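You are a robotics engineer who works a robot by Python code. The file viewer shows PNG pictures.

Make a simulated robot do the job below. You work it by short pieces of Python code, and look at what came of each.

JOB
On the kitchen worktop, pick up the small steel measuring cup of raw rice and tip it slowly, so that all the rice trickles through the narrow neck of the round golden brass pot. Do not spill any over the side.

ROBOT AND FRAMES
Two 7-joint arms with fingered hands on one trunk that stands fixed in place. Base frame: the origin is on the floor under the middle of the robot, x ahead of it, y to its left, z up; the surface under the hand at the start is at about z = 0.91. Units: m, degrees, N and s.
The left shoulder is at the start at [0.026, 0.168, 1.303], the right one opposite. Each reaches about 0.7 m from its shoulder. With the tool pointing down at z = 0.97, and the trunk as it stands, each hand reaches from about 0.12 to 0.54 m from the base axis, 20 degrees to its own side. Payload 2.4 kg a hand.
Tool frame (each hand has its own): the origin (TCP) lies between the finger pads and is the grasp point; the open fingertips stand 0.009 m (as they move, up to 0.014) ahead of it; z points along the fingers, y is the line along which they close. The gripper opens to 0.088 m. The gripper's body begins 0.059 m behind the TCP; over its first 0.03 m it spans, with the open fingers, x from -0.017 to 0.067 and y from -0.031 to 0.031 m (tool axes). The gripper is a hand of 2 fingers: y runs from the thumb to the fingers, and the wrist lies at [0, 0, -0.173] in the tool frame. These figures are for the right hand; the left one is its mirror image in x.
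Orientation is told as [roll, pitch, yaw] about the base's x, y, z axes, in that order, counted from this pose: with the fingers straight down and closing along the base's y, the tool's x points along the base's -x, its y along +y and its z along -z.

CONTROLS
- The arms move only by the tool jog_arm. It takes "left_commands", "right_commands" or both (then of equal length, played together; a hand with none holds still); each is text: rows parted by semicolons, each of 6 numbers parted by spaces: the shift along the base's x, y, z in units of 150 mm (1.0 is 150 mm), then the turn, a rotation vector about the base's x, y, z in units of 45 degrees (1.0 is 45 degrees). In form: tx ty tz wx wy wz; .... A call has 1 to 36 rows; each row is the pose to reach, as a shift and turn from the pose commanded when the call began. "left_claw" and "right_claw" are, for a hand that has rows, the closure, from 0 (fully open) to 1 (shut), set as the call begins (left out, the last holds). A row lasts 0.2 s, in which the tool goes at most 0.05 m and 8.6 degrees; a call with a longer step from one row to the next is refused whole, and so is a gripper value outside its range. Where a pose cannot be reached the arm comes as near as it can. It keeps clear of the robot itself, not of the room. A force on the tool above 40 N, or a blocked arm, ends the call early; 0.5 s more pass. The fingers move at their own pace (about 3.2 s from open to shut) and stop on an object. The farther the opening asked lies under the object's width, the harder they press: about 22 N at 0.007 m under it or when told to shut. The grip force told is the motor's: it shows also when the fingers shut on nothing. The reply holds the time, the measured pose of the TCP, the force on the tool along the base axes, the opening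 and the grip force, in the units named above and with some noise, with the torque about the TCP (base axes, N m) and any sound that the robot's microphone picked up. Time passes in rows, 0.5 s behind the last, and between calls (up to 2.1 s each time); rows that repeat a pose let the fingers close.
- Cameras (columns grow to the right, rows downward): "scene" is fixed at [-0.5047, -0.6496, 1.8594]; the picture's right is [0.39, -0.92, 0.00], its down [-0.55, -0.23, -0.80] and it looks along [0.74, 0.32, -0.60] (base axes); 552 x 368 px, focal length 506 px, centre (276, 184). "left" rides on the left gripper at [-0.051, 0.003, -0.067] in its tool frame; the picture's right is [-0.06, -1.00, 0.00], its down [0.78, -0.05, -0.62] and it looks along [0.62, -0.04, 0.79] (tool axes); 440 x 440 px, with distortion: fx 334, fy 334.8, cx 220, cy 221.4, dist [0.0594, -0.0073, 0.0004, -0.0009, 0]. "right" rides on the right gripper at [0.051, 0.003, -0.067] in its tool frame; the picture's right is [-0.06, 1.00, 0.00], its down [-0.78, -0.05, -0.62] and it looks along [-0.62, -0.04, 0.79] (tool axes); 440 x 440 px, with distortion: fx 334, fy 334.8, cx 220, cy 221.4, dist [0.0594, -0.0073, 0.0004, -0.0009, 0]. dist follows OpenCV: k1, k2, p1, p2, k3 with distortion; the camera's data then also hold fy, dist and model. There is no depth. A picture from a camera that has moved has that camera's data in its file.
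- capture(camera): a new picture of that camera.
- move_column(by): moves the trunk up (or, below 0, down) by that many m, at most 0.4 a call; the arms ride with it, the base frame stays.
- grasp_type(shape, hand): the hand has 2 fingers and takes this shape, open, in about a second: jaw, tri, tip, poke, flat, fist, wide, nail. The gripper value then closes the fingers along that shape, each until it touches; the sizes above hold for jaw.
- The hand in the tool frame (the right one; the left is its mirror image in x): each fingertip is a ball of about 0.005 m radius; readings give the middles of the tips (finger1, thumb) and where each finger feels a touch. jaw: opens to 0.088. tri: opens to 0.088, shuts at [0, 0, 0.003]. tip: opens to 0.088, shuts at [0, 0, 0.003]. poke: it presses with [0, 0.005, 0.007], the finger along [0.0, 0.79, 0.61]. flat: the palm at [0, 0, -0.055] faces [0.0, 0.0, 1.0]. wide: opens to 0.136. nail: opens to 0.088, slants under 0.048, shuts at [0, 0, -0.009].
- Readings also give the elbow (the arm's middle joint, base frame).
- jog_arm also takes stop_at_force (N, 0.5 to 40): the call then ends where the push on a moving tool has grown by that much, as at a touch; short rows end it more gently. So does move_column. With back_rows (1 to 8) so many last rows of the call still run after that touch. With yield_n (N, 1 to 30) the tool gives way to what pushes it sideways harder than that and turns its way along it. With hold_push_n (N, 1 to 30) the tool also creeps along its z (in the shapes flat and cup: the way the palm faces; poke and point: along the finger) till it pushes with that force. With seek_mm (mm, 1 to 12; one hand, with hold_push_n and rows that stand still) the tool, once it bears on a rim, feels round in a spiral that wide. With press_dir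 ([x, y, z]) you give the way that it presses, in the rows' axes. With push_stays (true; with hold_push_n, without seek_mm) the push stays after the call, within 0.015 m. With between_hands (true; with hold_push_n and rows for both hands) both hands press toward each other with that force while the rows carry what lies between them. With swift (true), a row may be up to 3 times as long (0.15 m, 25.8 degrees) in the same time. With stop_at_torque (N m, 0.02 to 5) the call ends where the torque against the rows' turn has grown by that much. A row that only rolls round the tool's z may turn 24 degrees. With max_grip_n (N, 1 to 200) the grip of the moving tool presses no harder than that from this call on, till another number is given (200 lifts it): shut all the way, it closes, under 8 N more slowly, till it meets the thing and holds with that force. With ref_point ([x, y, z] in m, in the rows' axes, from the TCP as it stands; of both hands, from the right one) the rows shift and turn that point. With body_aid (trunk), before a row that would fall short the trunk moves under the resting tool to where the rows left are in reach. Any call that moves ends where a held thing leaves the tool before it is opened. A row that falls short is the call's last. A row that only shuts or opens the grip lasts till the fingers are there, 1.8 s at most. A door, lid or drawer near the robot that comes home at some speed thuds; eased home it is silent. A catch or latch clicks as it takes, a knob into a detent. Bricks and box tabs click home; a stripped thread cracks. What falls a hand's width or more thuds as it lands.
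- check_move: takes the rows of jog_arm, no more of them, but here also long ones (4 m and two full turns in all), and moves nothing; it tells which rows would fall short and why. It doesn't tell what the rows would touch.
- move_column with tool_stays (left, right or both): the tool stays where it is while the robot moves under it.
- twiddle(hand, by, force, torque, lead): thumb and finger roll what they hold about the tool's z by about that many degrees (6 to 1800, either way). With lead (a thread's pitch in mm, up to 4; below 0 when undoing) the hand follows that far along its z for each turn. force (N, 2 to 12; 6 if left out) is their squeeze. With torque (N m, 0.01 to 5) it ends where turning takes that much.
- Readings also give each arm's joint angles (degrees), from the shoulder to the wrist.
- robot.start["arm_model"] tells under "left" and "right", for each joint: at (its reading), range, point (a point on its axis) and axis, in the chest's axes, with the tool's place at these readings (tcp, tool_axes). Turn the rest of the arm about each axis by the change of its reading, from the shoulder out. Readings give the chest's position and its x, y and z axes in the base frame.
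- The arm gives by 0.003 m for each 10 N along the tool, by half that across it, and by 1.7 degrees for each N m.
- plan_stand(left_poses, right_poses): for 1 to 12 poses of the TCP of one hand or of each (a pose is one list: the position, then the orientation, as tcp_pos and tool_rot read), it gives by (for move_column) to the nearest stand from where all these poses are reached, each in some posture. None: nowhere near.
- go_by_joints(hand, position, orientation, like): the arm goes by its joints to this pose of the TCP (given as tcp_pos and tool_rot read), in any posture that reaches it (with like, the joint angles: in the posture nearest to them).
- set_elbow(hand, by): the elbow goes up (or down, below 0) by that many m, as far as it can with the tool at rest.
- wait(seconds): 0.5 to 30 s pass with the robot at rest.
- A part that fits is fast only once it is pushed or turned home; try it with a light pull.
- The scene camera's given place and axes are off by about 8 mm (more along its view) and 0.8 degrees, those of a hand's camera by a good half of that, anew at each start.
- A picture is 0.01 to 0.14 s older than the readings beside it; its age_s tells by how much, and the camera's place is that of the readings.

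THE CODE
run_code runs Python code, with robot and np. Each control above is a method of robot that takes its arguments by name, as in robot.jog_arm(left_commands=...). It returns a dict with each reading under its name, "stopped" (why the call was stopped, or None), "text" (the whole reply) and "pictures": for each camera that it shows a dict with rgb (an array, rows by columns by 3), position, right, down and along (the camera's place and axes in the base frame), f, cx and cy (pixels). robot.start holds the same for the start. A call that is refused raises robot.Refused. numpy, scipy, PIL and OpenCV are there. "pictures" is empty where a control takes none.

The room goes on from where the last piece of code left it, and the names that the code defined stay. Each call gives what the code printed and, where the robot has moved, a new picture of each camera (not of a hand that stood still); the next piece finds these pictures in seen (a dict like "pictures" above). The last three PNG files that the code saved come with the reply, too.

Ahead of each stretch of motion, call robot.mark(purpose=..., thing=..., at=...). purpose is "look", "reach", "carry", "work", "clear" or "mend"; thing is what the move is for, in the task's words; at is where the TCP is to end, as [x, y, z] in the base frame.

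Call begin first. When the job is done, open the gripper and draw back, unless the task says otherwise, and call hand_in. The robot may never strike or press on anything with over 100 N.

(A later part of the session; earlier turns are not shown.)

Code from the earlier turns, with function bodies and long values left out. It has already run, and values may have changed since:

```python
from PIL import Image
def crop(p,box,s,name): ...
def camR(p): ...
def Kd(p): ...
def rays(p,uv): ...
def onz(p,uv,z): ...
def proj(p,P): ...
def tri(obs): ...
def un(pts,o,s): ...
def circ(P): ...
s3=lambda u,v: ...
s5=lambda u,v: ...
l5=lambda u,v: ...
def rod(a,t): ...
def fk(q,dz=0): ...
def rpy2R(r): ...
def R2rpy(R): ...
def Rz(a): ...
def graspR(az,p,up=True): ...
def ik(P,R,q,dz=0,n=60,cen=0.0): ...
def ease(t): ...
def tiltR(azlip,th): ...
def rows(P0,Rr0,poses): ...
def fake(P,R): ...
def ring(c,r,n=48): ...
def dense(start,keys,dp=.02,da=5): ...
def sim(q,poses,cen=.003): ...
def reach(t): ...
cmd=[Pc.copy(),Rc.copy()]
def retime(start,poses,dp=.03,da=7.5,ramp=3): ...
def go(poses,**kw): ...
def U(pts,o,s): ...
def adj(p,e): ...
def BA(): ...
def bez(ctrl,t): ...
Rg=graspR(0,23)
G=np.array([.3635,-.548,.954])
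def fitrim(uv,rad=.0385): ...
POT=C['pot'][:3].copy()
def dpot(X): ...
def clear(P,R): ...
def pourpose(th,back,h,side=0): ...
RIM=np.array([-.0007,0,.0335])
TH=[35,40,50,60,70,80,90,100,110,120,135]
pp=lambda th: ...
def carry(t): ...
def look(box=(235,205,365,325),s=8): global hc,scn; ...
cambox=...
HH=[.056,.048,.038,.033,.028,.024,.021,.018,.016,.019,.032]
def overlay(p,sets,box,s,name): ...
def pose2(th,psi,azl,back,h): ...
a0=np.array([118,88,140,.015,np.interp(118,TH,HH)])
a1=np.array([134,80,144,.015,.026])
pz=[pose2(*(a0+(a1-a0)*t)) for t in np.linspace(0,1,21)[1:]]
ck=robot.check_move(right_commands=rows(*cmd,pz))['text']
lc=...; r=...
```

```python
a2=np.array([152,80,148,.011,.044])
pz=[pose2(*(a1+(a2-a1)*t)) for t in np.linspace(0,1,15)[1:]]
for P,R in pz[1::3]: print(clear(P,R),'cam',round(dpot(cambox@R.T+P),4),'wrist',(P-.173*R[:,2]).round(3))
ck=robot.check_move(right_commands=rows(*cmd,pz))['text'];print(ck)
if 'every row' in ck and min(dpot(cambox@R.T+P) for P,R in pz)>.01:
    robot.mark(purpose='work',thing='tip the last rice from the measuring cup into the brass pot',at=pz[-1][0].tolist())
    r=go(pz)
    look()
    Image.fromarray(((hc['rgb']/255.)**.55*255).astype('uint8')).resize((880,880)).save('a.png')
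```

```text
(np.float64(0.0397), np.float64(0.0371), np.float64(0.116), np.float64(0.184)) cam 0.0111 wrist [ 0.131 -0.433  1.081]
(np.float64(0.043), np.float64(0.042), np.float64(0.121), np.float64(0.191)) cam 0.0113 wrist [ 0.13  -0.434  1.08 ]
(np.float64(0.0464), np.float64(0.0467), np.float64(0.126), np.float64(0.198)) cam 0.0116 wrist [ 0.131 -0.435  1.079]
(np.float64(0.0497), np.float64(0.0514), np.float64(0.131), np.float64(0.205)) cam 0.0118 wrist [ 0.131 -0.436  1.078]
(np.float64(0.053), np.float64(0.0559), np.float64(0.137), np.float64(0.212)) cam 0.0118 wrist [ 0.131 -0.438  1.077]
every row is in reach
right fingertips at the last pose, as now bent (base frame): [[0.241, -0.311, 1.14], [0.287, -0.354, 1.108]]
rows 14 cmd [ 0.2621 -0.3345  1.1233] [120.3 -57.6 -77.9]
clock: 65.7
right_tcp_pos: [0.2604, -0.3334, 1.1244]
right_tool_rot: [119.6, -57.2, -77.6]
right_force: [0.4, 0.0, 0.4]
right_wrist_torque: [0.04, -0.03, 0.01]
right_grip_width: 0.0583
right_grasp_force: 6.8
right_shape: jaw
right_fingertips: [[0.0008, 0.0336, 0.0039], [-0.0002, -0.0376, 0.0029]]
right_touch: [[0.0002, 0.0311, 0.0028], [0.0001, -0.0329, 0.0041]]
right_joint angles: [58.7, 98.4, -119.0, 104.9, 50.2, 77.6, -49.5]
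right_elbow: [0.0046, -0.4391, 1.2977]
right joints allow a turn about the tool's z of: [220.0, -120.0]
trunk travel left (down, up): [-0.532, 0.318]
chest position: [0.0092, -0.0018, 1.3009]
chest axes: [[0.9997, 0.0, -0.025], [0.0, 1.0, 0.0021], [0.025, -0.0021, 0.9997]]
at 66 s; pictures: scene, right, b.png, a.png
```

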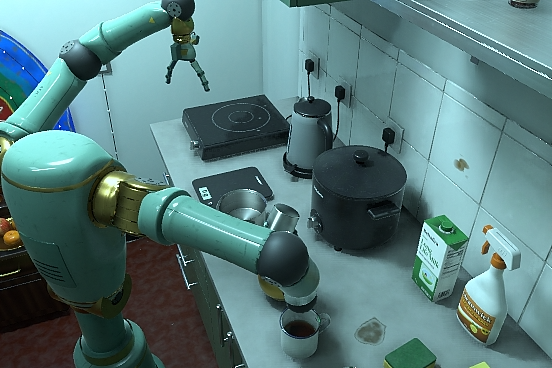

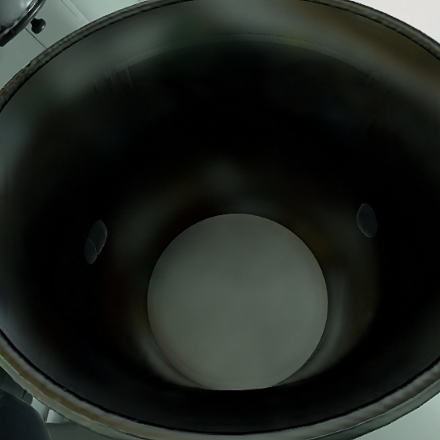

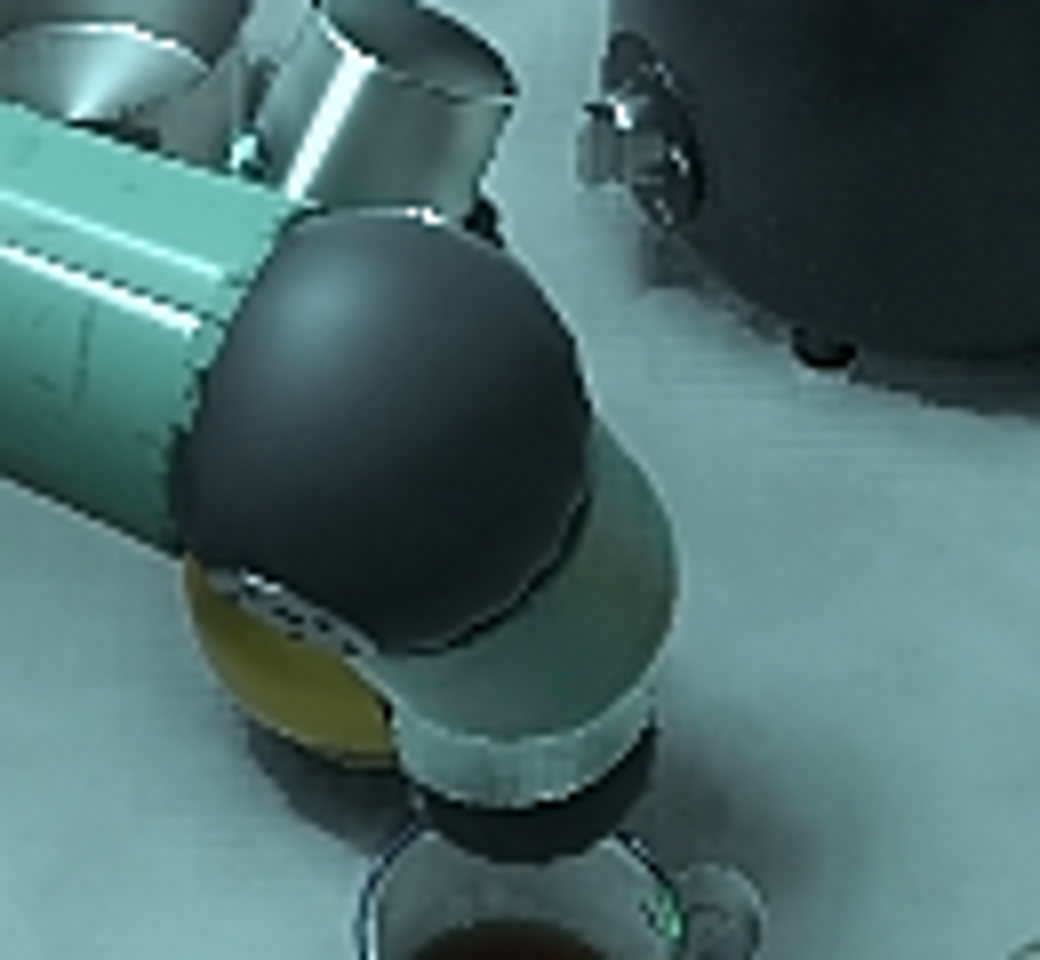

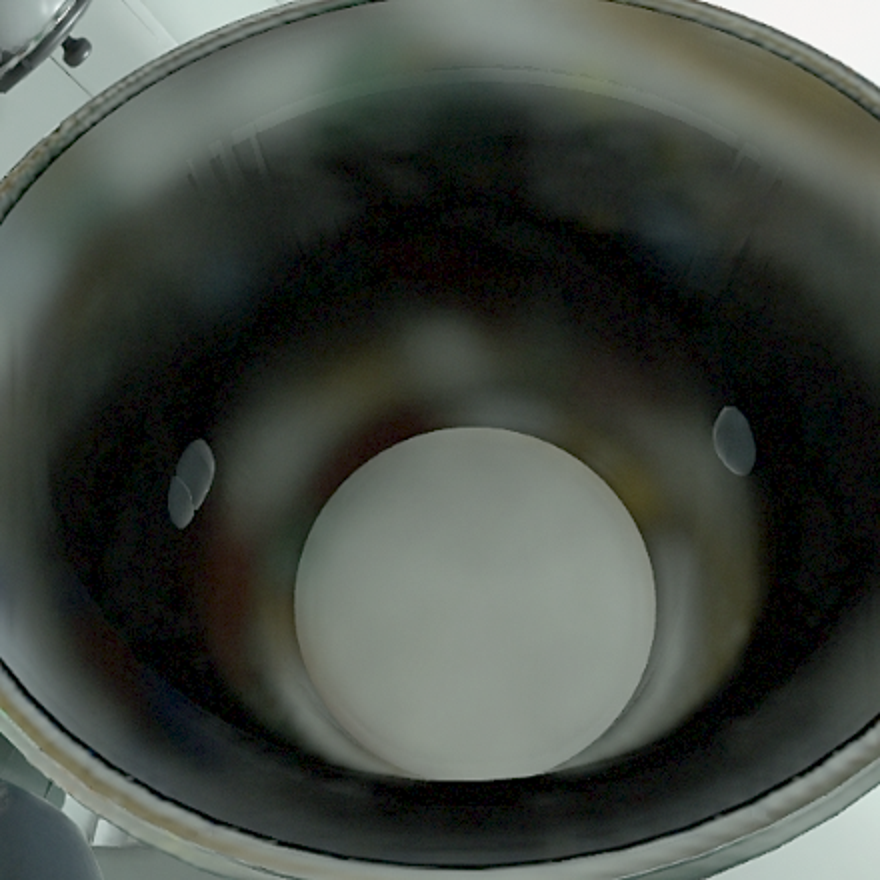

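```python
PS=cmd[0].copy();GE=G+[0,0,.007]
def back(t):
    P=bez([PS,PS+[.05,-.04,.01],G+[-.03,.06,.17],G+[-.005,0,.11],GE],t)
    th=152*(1-np.clip(t/.72,0,1))**1.15;az=68*(1-ease(np.clip(t/.92,0,1)))
    return P,tiltR(az+80+10*min(1,t*3),th)[0]@Rz(az)@Rg
pb=retime(tuple(cmd),[back(t) for t in np.linspace(0,1,81)[1:]],dp=.018,da=7.2)
print(len(pb),np.min([clear(*a) for a in pb],axis=0),min(dpot(cambox@R.T+P) for P,R in pb))
Q=sim(np.array(r['right_joint angles']),pb)
for q in Q[::3]:print(q.round(),fk(q[:7])[2][5].round(3))
ck=robot.check_move(right_commands=rows(*cmd,pb))['text'];print(ck)
if 'every row' in ck and np.min([clear(*a) for a in pb])>.015 and Q[:,5].min()>15:
    robot.mark(purpose='carry',thing='empty steel measuring cup',at=G.tolist())
    r=go(pb,right_claw=1,max_grip_n=12)
    if not r['stopped']:
        r=go([(GE-[0,0,d],Rg) for d in(.003,.005,.007,.009,.011)],stop_at_force=2.5)
```

```text
31 [0.0489 0.0476 0.06   0.048 ] 0.013547983049517029
[  59.   97. -118.  102.   50.   78.  -46.    0.] [ 0.133 -0.44   1.079]
[  58.  100. -113.  102.   49.   71.  -22.    0.] [ 0.141 -0.453  1.097]
[  56.  102. -107.  100.   48.   63.    3.    0.] [ 0.149 -0.469  1.115]
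[  54.  103. -102.   98.   48.   57.   27.    0.] [ 0.154 -0.484  1.13 ]
[ 51. 103. -98.  96.  48.  49.  49.   0.] [ 0.159 -0.495  1.141]
[ 48. 103. -93.  94.  49.  41.  70.   0.] [ 0.166 -0.503  1.152]
[ 44. 101. -88.  90.  48.  35.  93.   0.] [ 0.176 -0.515  1.153]
[ 39.  97. -84.  82.  45.  34. 118.   0.] [ 0.186 -0.531  1.143]
[ 37.  90. -84.  72.  49.  34. 132.   0.] [ 0.194 -0.543  1.113]
[ 34.  80. -86.  58.  57.  36. 128.   0.] [ 0.201 -0.545  1.064]
[ 33.  71. -87.  44.  55.  41. 132.   0.] [ 0.204 -0.548  1.029]
every row is in reach
right fingertips at the last pose, as now bent (base frame): [[0.365, -0.581, 0.96], [0.365, -0.51, 0.96]]
rows 31 cmd [ 0.3635 -0.548   0.961 ] [  0.  67. 180.]
clock: 72.3
right_tcp_pos: [0.3609, -0.5457, 0.9609]
right_tool_rot: [-0.9, 66.7, 179.5]
right_force: [-0.6, 0.6, -1.1]
right_wrist_torque: [-0.05, -0.02, -0.02]
right_grip_width: 0.0572
right_grasp_force: 11.5
right_shape: jaw
right_fingertips: [[0.0008, 0.0336, 0.0039], [-0.0002, -0.036, 0.003]]
right_touch: [[-0.0003, 0.0318, 0.0021], [0.0005, -0.0336, 0.0035]]
right_joint angles: [33.8, 73.2, -89.7, 49.3, 58.4, 41.1, 128.8]
right_elbow: [0.0835, -0.4188, 1.2135]
right joints allow a turn about the tool's z of: [40.0, -310.0]
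trunk travel left (down, up): [-0.532, 0.318]
chest position: [0.009, -0.0034, 1.3033]
chest axes: [[0.9997, 0.0001, -0.0252], [0.0, 1.0, 0.0024], [0.0252, -0.0024, 0.9997]]
rows 5 cmd [ 0.3622 -0.5474  0.954 ] [ -0.9  66.7 179.5]
clock: 73.9
right_tcp_pos: [0.3622, -0.5474, 0.954]
right_tool_rot: [-0.9, 66.7, 179.5]
right_force: [0.3, 0.0, 0.6]
right_wrist_torque: [-0.02, 0.03, -0.02]
right_grip_width: 0.0572
right_grasp_force: 12.1
right_shape: jaw
right_fingertips: [[0.0008, 0.0336, 0.0039], [-0.0002, -0.036, 0.003]]
right_touch: [[0.0006, 0.0304, 0.0023], [0.0, -0.0326, 0.003]]
right_joint angles: [33.3, 70.7, -90.0, 45.1, 57.7, 42.6, 130.4]
right_elbow: [0.0878, -0.4149, 1.204]
right joints allow a turn about the tool's z of: [40.0, -340.0]
trunk travel left (down, up): [-0.532, 0.318]
chest position: [0.0089, -0.0032, 1.3033]
chest axes: [[0.9997, 0.0001, -0.0251], [0.0, 1.0, 0.0022], [0.0251, -0.0022, 0.9997]]
stopped in row 5 (right hand): the force on the tool changed by as much as was asked; the commanded pose now lies on the row's line, as far along as the tool got
at 74 s; pictures: scene, right
```

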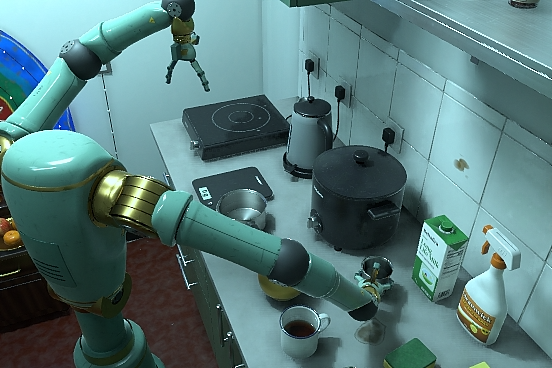

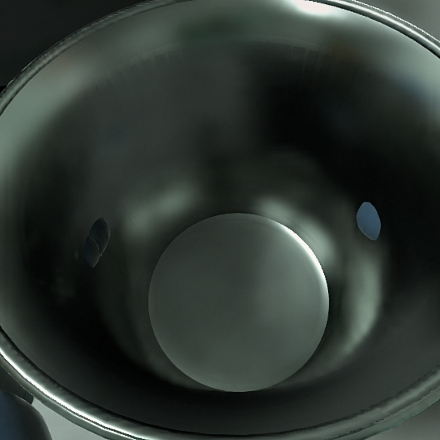

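```python
WE=np.array([.275,-.45,1.19])
robot.mark(purpose='clear',thing='empty steel measuring cup',at=WE.tolist())
r=go([tuple(cmd)],right_claw=0)
if r['right_grip_width']>.083:
    P0=cmd[0].copy();PR=P0-.055*Rg[:,2]
    pb=[(PR,Rg)]+[(bez([PR,PR-.03*Rg[:,2]+[0,0,.02],[.272,-.52,1.10],WE],t),graspR(20*t,23+22*t)) for t in np.linspace(0,1,40)[1:]]
    r=go(retime(tuple(cmd),pb,dp=.025))
look(box=(170,170,450,368),s=5)
lc=robot.capture(camera='left')['pictures']['left'];crop(lc,(0,0,440,440),2,'c.png')
```

```text
rows 1 cmd [ 0.3622 -0.5474  0.954 ] [ -0.9  66.7 179.5]
clock: 75.0
right_tcp_pos: [0.362, -0.5469, 0.9518]
right_tool_rot: [-0.9, 66.7, 179.5]
right_force: [0.0, 0.9, 0.8]
right_mean force: [-0.08, 0.12, 0.37]
right_wrist_torque: [0.0, 0.02, 0.02]
right_grip_width: 0.0878
right_grasp_force: 0.0
right_shape: jaw
right_fingertips: [[0.0005, 0.0497, 0.0036], [0.0004, -0.0504, 0.003]]
right_joint angles: [33.3, 70.5, -90.0, 44.8, 57.6, 42.6, 130.5]
right_elbow: [0.0855, -0.4141, 1.2019]
right joints allow a turn about the tool's z of: [40.0, -340.0]
trunk travel left (down, up): [-0.532, 0.318]
chest position: [0.0089, -0.0032, 1.3033]
chest axes: [[0.9997, 0.0001, -0.0251], [0.0, 1.0, 0.0023], [0.0251, -0.0023, 0.9997]]
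rows 14 cmd [ 0.275 -0.45   1.19 ] [   0.   45. -160.]
clock: 78.2
right_tcp_pos: [0.2748, -0.4483, 1.19]
right_tool_rot: [0.3, 45.3, -159.7]
right_force: [-0.4, -0.4, -0.3]
right_wrist_torque: [0.0, -0.01, -0.02]
right_grip_width: 0.0878
right_grasp_force: 0.2
right_shape: jaw
right_fingertips: [[0.0, 0.0497, 0.0037], [0.0004, -0.0504, 0.003]]
right_joint angles: [12.2, 135.5, -61.4, 109.5, 27.9, 34.9, 159.2]
right_elbow: [0.0046, -0.3757, 1.4763]
right joints allow a turn about the tool's z of: [30.0, -360.0]
trunk travel left (down, up): [-0.532, 0.318]
chest position: [0.0095, -0.0028, 1.3026]
chest axes: [[0.9997, 0.0001, -0.0247], [0.0, 1.0, 0.0019], [0.0247, -0.0019, 0.9997]]
at 78 s; pictures: scene, right, a.png, b.png, c.png
```

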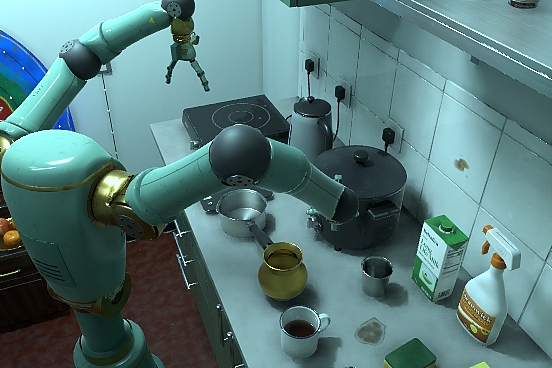

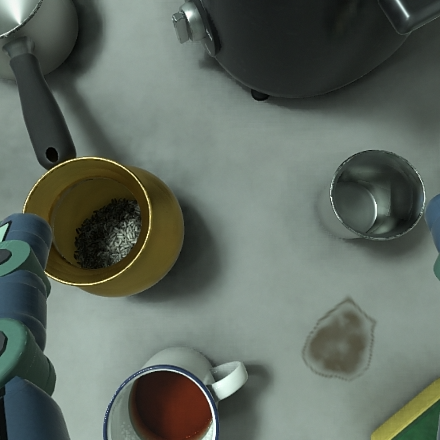

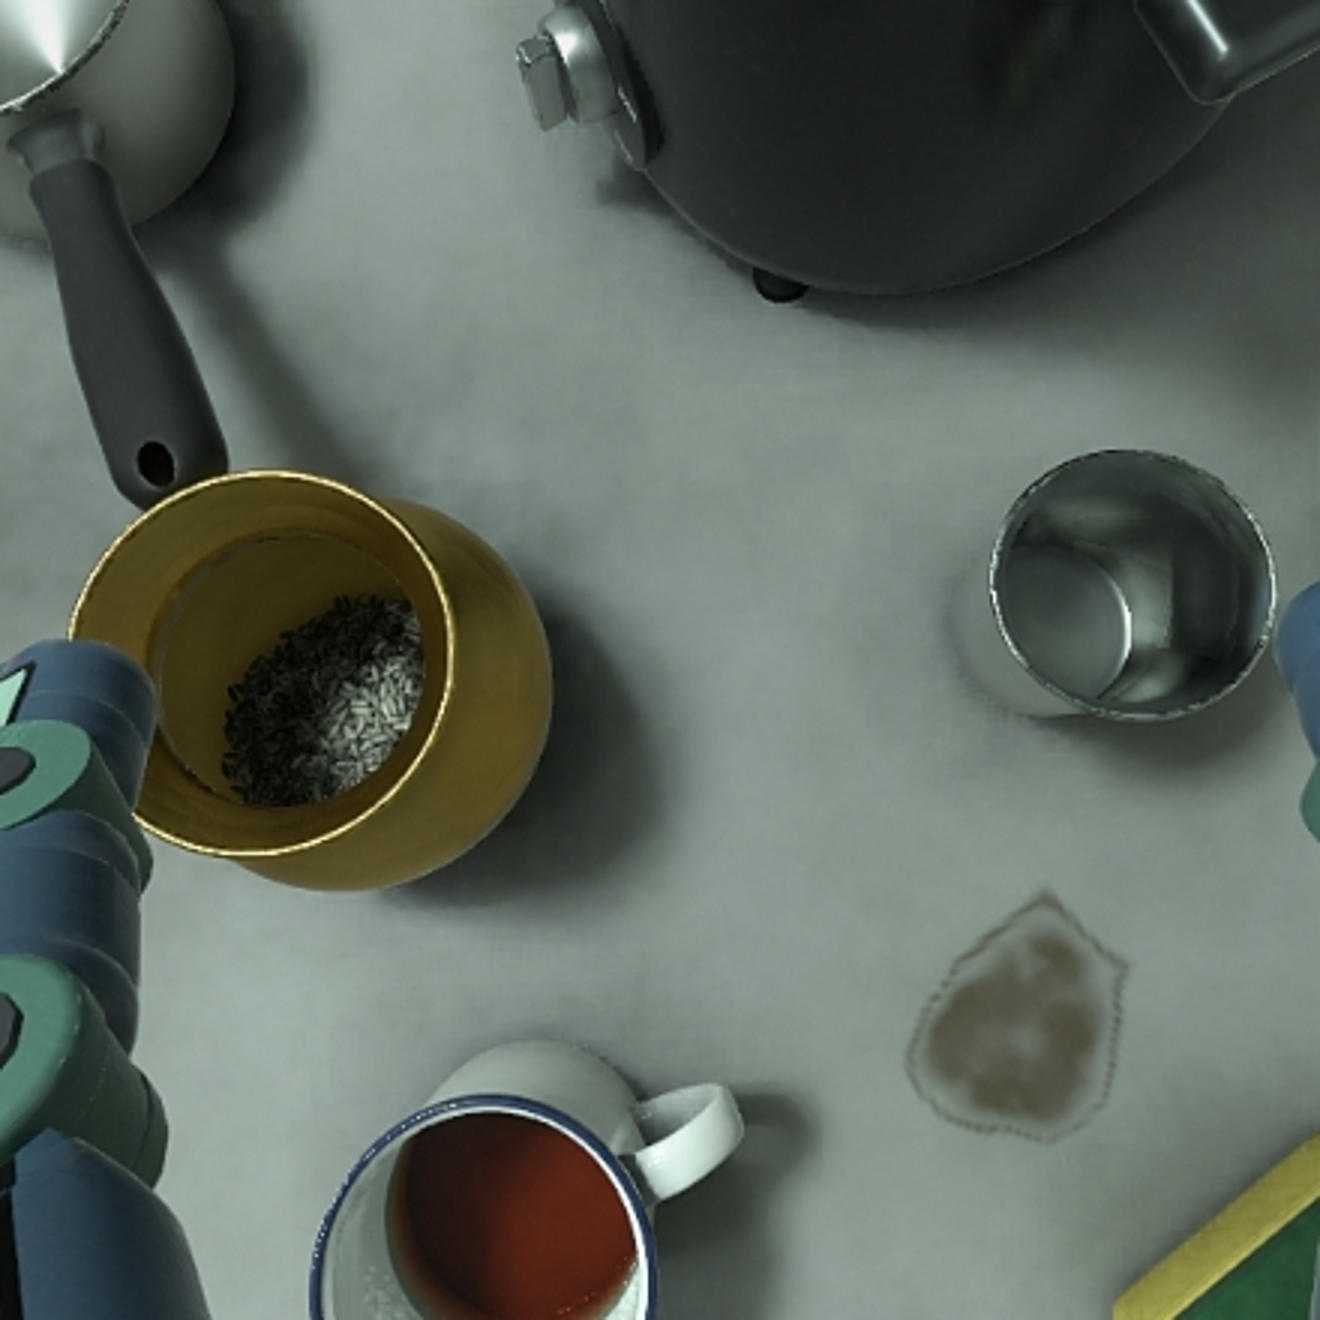

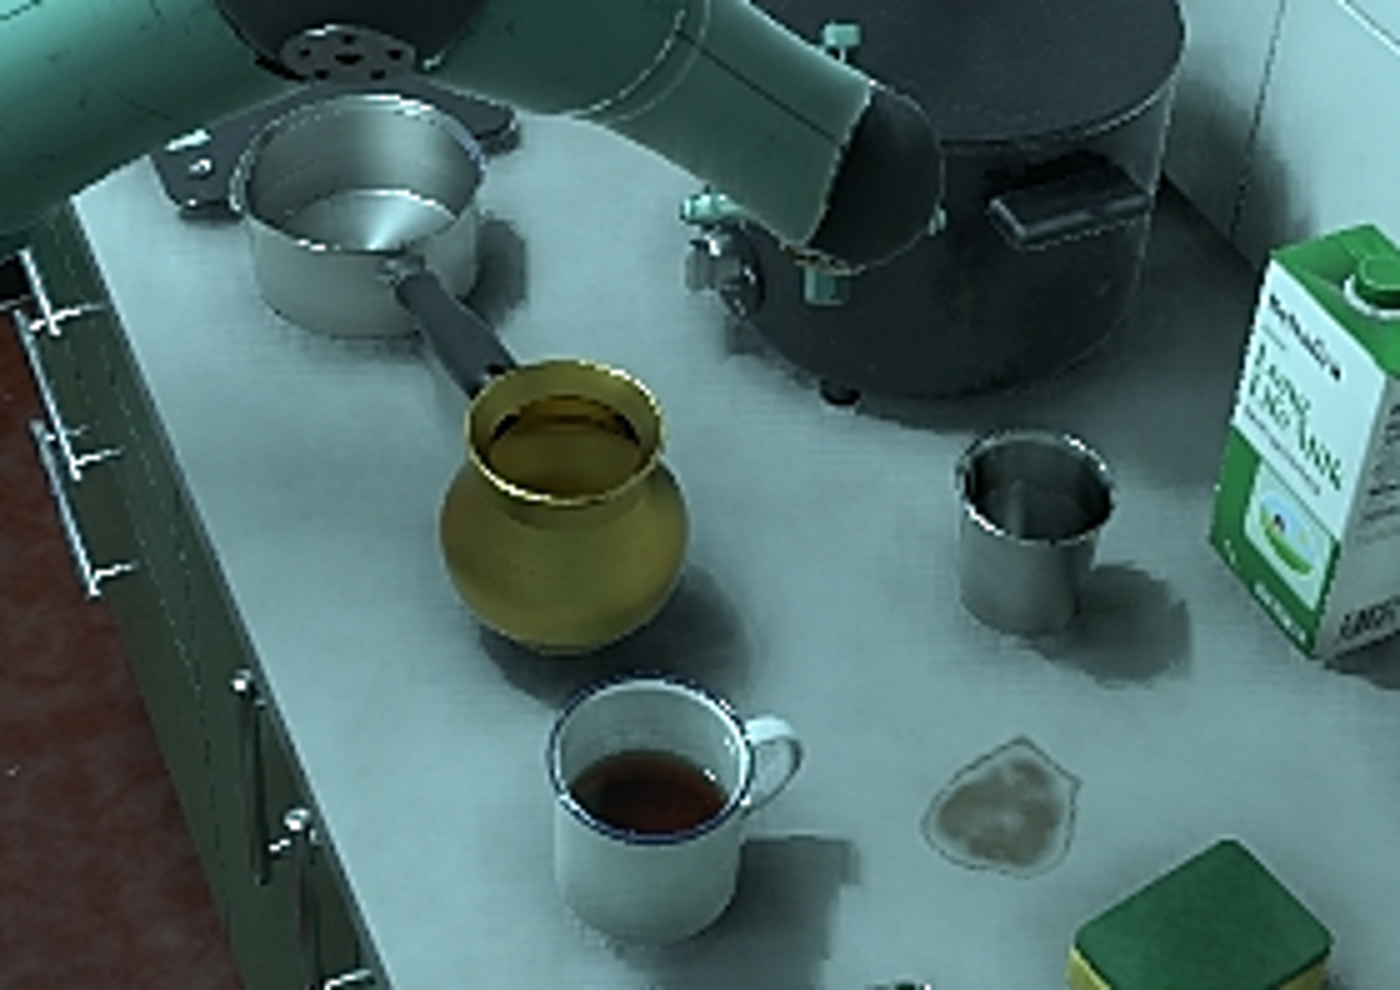

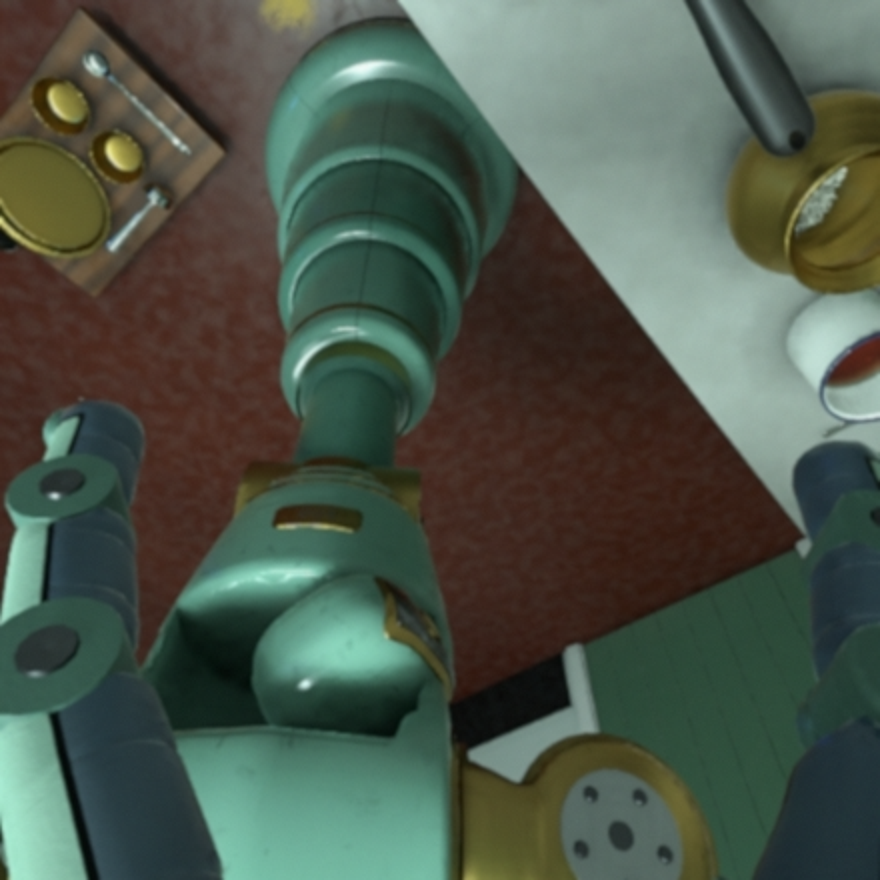

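Request:
hand_in()

```text
Handed in.
```

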